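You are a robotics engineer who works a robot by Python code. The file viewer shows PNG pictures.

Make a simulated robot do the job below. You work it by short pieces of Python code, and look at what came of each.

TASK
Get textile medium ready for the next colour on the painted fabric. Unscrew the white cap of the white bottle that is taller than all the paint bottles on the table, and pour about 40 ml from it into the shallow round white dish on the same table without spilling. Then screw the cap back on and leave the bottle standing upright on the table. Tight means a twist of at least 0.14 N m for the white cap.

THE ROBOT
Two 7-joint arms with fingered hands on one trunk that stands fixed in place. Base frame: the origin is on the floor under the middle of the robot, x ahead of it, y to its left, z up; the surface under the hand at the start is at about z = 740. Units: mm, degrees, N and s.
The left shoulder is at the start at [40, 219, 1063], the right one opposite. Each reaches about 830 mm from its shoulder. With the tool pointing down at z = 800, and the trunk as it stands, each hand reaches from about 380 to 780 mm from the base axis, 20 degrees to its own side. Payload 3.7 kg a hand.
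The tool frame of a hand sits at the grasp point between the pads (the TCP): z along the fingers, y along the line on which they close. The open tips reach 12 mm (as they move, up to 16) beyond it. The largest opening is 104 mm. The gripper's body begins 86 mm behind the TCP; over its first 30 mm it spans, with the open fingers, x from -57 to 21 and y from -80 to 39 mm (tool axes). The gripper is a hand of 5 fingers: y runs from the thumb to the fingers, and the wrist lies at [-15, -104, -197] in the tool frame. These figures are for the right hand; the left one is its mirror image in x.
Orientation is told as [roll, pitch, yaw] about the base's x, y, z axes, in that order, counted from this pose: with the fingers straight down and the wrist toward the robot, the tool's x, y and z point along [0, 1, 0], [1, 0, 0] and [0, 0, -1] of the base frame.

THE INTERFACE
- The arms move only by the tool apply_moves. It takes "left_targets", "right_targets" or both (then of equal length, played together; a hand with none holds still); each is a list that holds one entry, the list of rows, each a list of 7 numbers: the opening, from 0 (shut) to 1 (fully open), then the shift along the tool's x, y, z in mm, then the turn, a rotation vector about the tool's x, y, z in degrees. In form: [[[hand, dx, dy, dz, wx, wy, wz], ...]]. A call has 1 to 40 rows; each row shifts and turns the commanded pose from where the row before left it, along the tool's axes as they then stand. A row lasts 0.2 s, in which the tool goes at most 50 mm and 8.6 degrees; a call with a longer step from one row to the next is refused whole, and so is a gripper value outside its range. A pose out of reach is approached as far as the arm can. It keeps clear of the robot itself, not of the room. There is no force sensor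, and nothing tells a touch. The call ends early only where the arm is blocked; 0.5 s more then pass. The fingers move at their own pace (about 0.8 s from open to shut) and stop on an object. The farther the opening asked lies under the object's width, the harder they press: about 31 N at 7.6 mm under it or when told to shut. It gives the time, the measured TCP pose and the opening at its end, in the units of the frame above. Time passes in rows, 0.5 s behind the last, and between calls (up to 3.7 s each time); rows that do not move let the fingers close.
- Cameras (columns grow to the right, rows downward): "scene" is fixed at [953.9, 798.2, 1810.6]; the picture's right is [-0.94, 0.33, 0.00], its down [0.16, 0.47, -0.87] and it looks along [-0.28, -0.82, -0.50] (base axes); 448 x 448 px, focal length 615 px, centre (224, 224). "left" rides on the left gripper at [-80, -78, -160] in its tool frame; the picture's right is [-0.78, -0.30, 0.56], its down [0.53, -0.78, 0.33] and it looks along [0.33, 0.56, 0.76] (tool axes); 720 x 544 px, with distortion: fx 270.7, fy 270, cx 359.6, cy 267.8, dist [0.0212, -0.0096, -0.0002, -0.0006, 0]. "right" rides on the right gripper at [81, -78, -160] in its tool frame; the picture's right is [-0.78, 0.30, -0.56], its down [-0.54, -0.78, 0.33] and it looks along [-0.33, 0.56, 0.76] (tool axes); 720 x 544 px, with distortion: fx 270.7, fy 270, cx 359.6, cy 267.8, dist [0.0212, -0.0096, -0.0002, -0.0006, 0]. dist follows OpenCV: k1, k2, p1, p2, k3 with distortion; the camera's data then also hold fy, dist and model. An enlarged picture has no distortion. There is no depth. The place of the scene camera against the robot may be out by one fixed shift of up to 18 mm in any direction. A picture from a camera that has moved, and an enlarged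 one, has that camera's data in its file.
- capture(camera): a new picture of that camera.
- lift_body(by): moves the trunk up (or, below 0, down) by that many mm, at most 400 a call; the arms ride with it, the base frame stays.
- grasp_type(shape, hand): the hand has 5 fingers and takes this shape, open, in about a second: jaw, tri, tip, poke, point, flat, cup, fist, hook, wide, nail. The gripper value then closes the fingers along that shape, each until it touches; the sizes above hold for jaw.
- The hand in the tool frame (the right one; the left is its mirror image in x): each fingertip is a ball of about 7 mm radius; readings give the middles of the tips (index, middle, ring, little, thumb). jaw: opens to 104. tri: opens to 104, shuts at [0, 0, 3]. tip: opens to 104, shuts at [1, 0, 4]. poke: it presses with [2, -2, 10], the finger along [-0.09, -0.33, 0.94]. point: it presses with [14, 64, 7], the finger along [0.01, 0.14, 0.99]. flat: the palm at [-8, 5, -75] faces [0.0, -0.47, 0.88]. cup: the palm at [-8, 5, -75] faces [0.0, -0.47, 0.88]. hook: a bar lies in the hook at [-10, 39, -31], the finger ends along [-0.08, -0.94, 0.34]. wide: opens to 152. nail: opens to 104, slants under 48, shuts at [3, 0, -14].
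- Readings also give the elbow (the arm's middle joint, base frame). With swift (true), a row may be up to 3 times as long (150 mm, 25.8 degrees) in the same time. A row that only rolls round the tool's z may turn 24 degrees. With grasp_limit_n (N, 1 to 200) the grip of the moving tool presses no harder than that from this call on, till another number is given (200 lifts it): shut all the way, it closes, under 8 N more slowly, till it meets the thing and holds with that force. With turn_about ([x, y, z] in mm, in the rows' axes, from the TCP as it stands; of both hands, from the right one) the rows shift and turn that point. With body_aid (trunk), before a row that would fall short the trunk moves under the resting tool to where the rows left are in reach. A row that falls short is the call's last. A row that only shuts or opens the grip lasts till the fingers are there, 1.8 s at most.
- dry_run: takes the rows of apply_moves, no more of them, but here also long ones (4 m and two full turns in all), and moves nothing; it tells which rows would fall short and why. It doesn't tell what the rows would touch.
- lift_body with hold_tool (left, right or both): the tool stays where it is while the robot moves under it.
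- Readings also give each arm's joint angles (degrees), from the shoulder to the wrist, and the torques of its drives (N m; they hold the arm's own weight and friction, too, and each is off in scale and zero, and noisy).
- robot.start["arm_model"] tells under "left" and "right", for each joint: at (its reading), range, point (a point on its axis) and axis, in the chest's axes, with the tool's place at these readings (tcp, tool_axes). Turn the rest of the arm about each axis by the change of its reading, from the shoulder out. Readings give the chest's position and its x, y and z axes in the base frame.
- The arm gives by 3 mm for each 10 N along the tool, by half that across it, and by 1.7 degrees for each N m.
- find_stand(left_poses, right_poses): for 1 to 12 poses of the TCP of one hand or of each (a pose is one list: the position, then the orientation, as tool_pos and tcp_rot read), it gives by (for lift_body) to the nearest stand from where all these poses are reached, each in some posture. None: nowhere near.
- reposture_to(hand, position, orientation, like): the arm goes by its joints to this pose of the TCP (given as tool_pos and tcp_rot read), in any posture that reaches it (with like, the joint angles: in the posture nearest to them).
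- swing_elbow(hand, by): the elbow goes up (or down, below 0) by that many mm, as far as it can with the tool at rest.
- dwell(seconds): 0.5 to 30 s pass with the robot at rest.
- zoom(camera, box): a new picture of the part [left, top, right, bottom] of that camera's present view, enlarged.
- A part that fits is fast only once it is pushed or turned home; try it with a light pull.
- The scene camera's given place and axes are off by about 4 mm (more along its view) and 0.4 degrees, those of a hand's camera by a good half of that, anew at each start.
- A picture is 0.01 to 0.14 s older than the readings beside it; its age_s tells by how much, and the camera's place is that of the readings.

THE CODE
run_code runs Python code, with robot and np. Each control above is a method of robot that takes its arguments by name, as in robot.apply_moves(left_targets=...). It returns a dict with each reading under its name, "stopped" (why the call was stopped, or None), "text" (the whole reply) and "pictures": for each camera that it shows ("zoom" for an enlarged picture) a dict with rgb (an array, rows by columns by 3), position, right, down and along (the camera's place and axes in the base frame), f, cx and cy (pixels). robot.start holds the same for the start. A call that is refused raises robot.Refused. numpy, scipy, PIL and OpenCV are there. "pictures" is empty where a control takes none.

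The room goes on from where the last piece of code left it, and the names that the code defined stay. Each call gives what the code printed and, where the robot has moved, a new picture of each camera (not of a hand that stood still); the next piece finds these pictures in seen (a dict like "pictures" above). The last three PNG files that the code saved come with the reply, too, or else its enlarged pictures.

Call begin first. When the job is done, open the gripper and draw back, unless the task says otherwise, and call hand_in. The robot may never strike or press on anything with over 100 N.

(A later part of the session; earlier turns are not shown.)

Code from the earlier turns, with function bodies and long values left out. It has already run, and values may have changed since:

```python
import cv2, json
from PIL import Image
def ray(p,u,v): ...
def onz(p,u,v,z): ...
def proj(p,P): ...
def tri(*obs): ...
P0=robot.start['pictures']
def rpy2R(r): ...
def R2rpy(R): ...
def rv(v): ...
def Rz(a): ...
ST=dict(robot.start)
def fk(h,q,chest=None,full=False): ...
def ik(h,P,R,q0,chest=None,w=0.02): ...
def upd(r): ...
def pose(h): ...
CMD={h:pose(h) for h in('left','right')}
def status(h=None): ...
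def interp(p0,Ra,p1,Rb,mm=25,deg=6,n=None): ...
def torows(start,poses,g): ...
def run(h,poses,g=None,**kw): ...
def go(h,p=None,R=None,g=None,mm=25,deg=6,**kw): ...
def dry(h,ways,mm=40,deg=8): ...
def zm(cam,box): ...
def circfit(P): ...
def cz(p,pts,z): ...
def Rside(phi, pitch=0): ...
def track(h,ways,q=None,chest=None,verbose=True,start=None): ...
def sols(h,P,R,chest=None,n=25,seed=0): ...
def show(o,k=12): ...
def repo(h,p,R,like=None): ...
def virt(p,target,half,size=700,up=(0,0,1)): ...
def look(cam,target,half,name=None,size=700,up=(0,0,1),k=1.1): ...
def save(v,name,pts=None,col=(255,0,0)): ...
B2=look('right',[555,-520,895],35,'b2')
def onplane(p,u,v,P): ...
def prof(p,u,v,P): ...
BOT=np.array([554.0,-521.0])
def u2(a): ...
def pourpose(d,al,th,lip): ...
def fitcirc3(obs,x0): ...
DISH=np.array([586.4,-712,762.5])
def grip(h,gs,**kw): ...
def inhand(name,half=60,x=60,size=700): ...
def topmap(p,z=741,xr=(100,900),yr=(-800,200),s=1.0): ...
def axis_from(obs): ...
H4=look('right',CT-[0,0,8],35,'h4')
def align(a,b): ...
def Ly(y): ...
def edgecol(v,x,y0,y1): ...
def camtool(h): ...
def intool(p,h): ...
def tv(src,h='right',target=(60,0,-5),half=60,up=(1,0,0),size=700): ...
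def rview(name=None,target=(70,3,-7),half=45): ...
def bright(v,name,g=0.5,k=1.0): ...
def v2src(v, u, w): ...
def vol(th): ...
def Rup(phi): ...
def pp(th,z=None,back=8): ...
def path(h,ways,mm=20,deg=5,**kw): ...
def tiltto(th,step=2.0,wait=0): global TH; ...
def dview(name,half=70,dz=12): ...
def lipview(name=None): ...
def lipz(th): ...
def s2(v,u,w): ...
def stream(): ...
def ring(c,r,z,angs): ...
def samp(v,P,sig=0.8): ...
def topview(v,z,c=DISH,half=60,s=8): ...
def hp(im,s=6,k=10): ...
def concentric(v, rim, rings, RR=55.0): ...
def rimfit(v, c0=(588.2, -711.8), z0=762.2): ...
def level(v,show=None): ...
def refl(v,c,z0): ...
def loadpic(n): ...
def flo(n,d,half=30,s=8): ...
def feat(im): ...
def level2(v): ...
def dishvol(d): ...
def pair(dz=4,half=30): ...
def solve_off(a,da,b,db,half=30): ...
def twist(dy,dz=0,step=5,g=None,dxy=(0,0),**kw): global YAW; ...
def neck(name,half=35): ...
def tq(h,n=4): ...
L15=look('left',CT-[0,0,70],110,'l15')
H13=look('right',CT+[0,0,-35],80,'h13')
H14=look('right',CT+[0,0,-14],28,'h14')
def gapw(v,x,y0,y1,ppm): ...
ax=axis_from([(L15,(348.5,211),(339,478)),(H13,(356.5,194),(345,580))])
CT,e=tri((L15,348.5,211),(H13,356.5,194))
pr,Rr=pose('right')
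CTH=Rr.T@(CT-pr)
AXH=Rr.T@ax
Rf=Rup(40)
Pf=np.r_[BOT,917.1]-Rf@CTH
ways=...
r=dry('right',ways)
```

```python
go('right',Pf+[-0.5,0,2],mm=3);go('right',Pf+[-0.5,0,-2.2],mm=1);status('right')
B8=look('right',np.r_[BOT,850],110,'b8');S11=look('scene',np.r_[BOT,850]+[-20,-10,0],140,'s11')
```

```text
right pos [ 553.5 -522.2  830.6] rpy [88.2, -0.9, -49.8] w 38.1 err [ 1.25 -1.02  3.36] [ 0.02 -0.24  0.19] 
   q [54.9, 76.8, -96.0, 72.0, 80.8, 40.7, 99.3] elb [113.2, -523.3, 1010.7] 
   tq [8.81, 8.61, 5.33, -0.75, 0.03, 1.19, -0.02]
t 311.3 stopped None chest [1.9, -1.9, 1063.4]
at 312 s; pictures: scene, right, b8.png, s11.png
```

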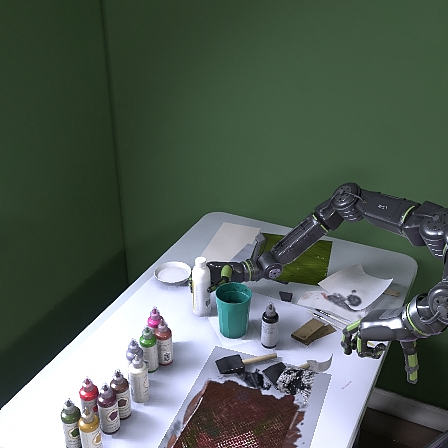

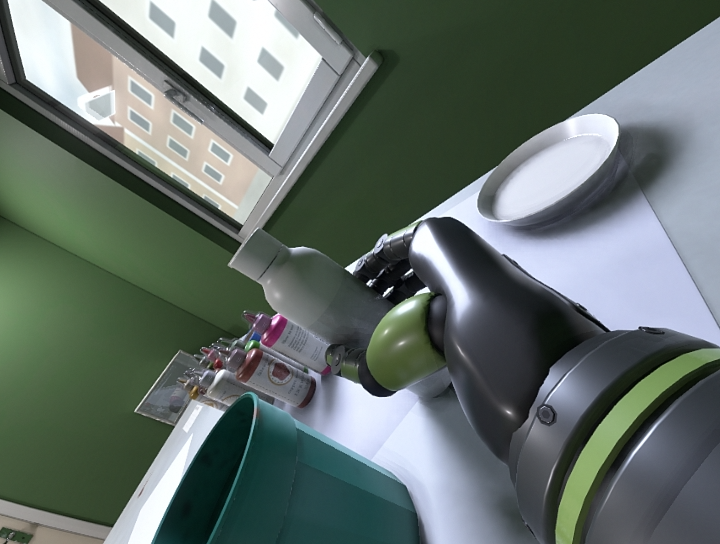

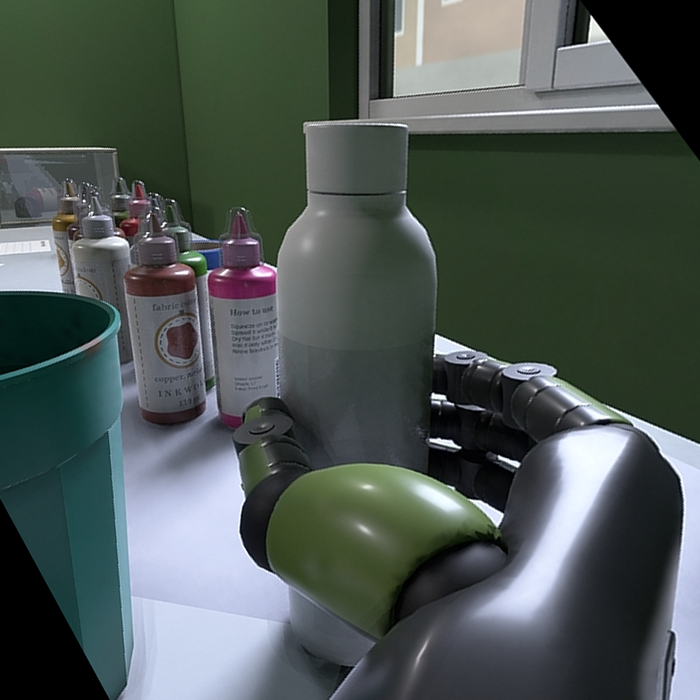

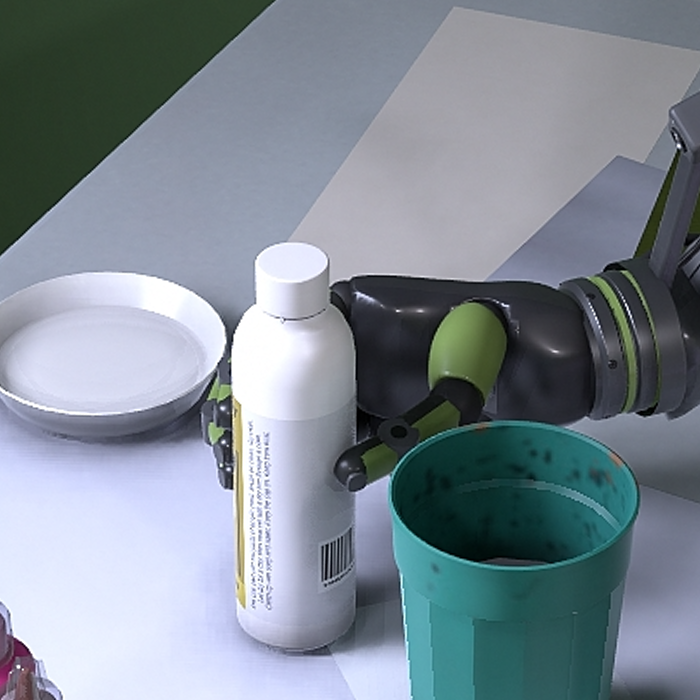

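```python
go('right',CMD['right'][0]+[0,0,1.5])
grip('right',[0.3,0.38,0.44,0.5,0.56,0.64,0.74,0.74])
zt=Rside(40)[:,2]
go('right',CMD['right'][0]-100*zt+[0,0,5],mm=10);status('right')
B9=look('right',np.r_[BOT,835],110,'b9')
path('right',[([465,-610,880],Rside(35)),([455,-625,1000],Rside(25))],mm=20,deg=4,g=1.0);status()
S12=look('scene',[560,-560,800],190,'s12')
```

```text
right w 75.9 [[5.5, 44.7, 3.8], [-11.1, 45.3, 4.0], [-28.1, 46.5, 0.3], [-42.7, 46.5, -14.1], [0.0, -46.4, 3.0]] None
right pos [ 475.1 -585.8  835.1] rpy [88.2, -0.8, -50.0] w 76.2 err [-0.55 -0.34  1.36] [ 0.1  -0.18 -0.01] 
   q [49.9, 85.2, -98.4, 69.6, 73.0, 50.5, 111.4] elb [71.7, -532.8, 1033.5] 
   tq [6.01, 10.72, 4.76, -1.62, 0.22, 1.18, 0.01]
t 319.3 stopped None chest [1.0, -1.1, 1063.1]
left pos [ 418.3  109.5 1062.2] rpy [0.2, -0.1, -59.8] w 95.3 err [-1.7 -0.5  2.2] [ 0.01 -0.22  0.2 ] 
   q [111.0, 49.0, -78.2, 108.2, 109.8, -74.0, 4.8] elb [246.1, 446.7, 1144.5] 
   tq [11.64, -1.02, 6.66, -1.12, 0.12, 0.84, -0.02]
right pos [ 455.  -625.8  998.7] rpy [90.2, -0.1, -64.8] w 99.0 err [ 0.  -0.8 -1.3] [-0.01 -0.22  0.2 ] 
   q [63.0, 107.1, -86.8, 94.1, 91.1, 23.6, 94.9] elb [-25.3, -528.7, 1098.4] 
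   tq [3.05, 7.06, 6.66, -0.95, -0.03, 1.24, -0.1]
t 322.9 stopped None chest [-0.1, -1.7, 1063.1]
at 323 s; pictures: scene, right, b9.png, s12.png
```

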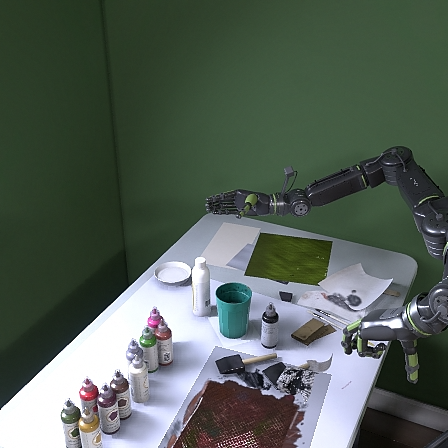

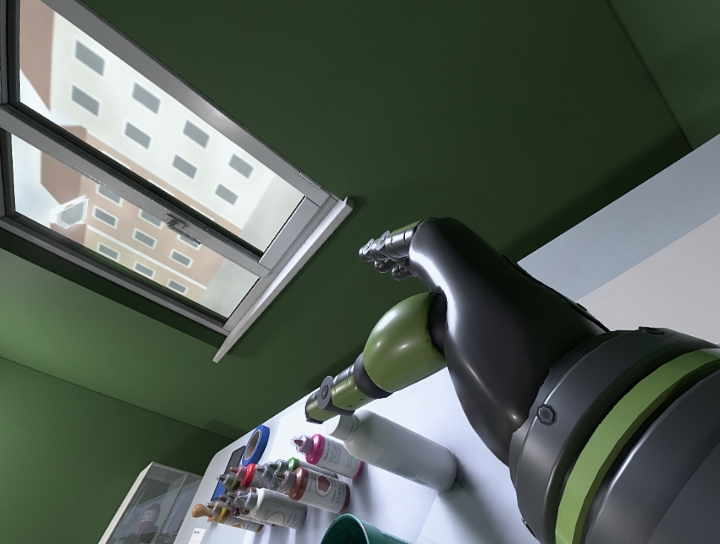

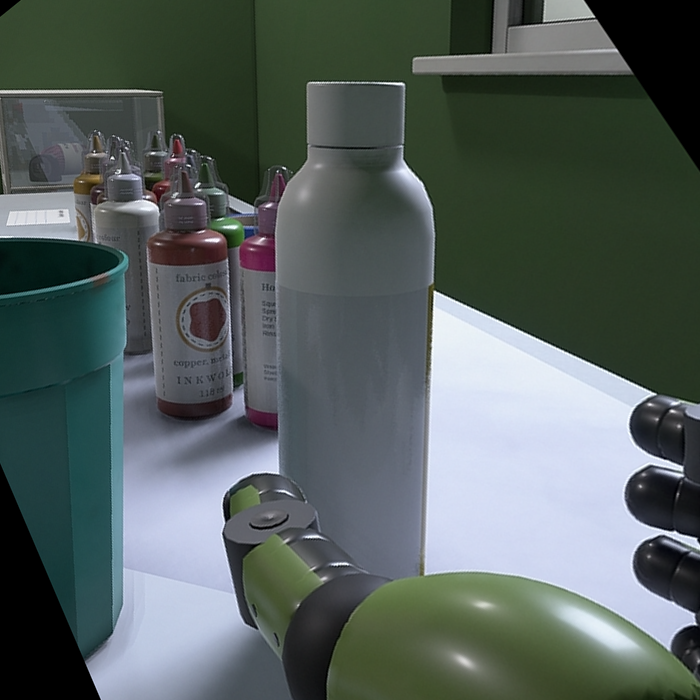

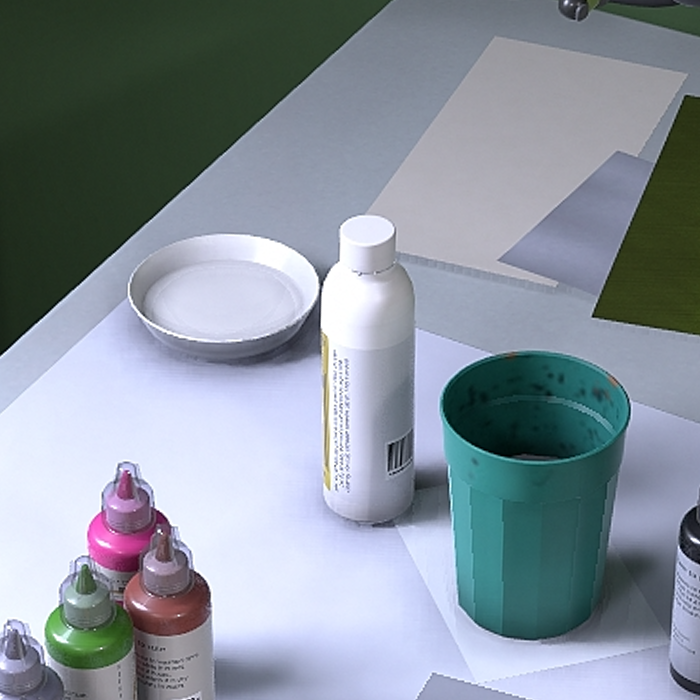

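```python
now=robot.capture(camera='scene')['pictures']['scene']['rgb'];st=P0['scene']['rgb']
c=lambda im:cv2.resize(np.ascontiguousarray(im[205:448,40:420]),None,fx=2,fy=2,interpolation=cv2.INTER_CUBIC)
Image.fromarray(np.hstack([c(st),c(now)])).save('cmp.png')
S13=look('scene',DISH+[5,12,-12],130,'s13')
```

```text
at 325 s; pictures: cmp.png, s13.png
```

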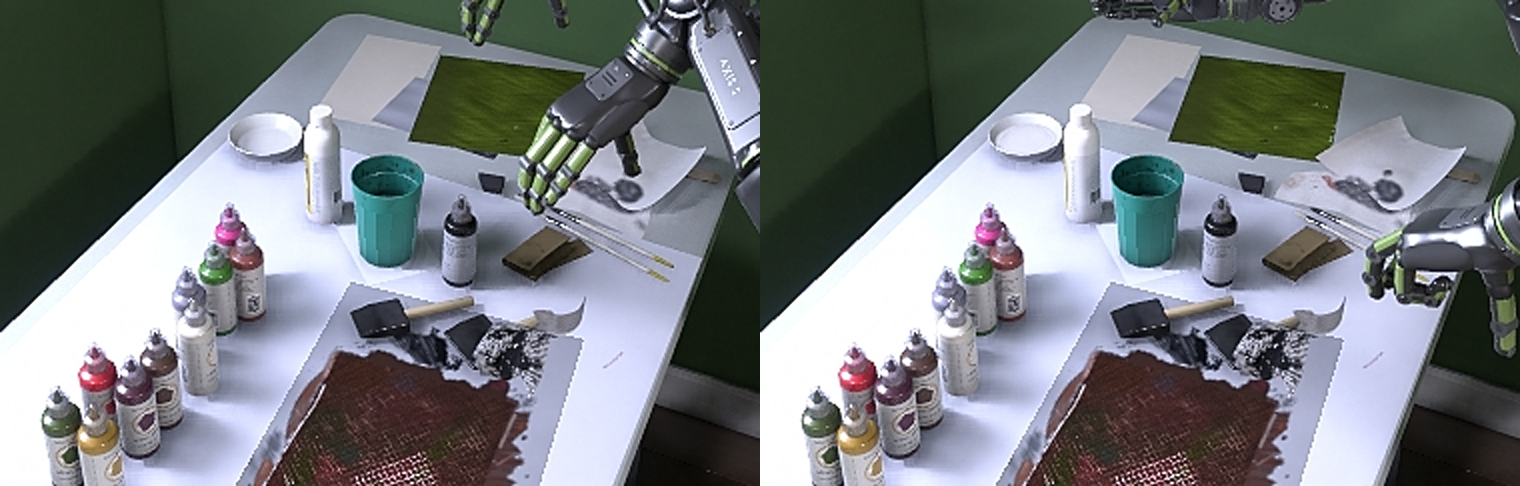

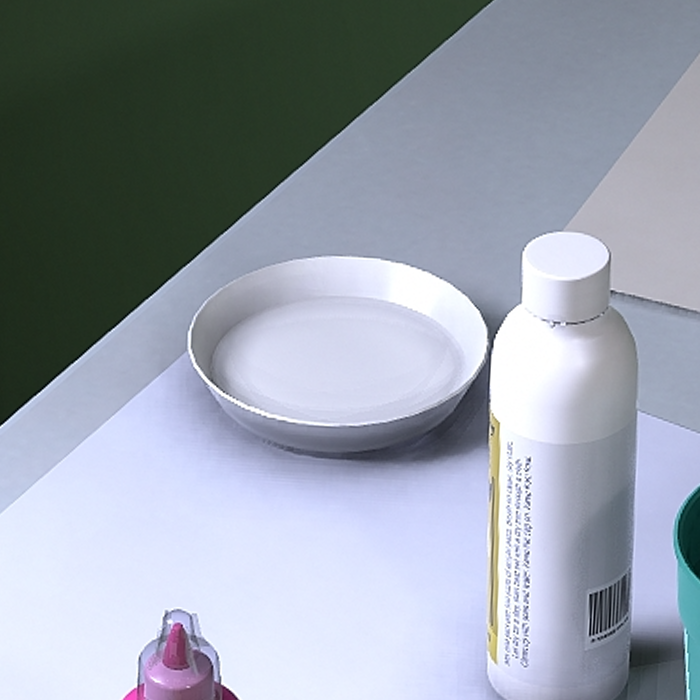

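Request:
hand_in()

```text
Handed in.
```

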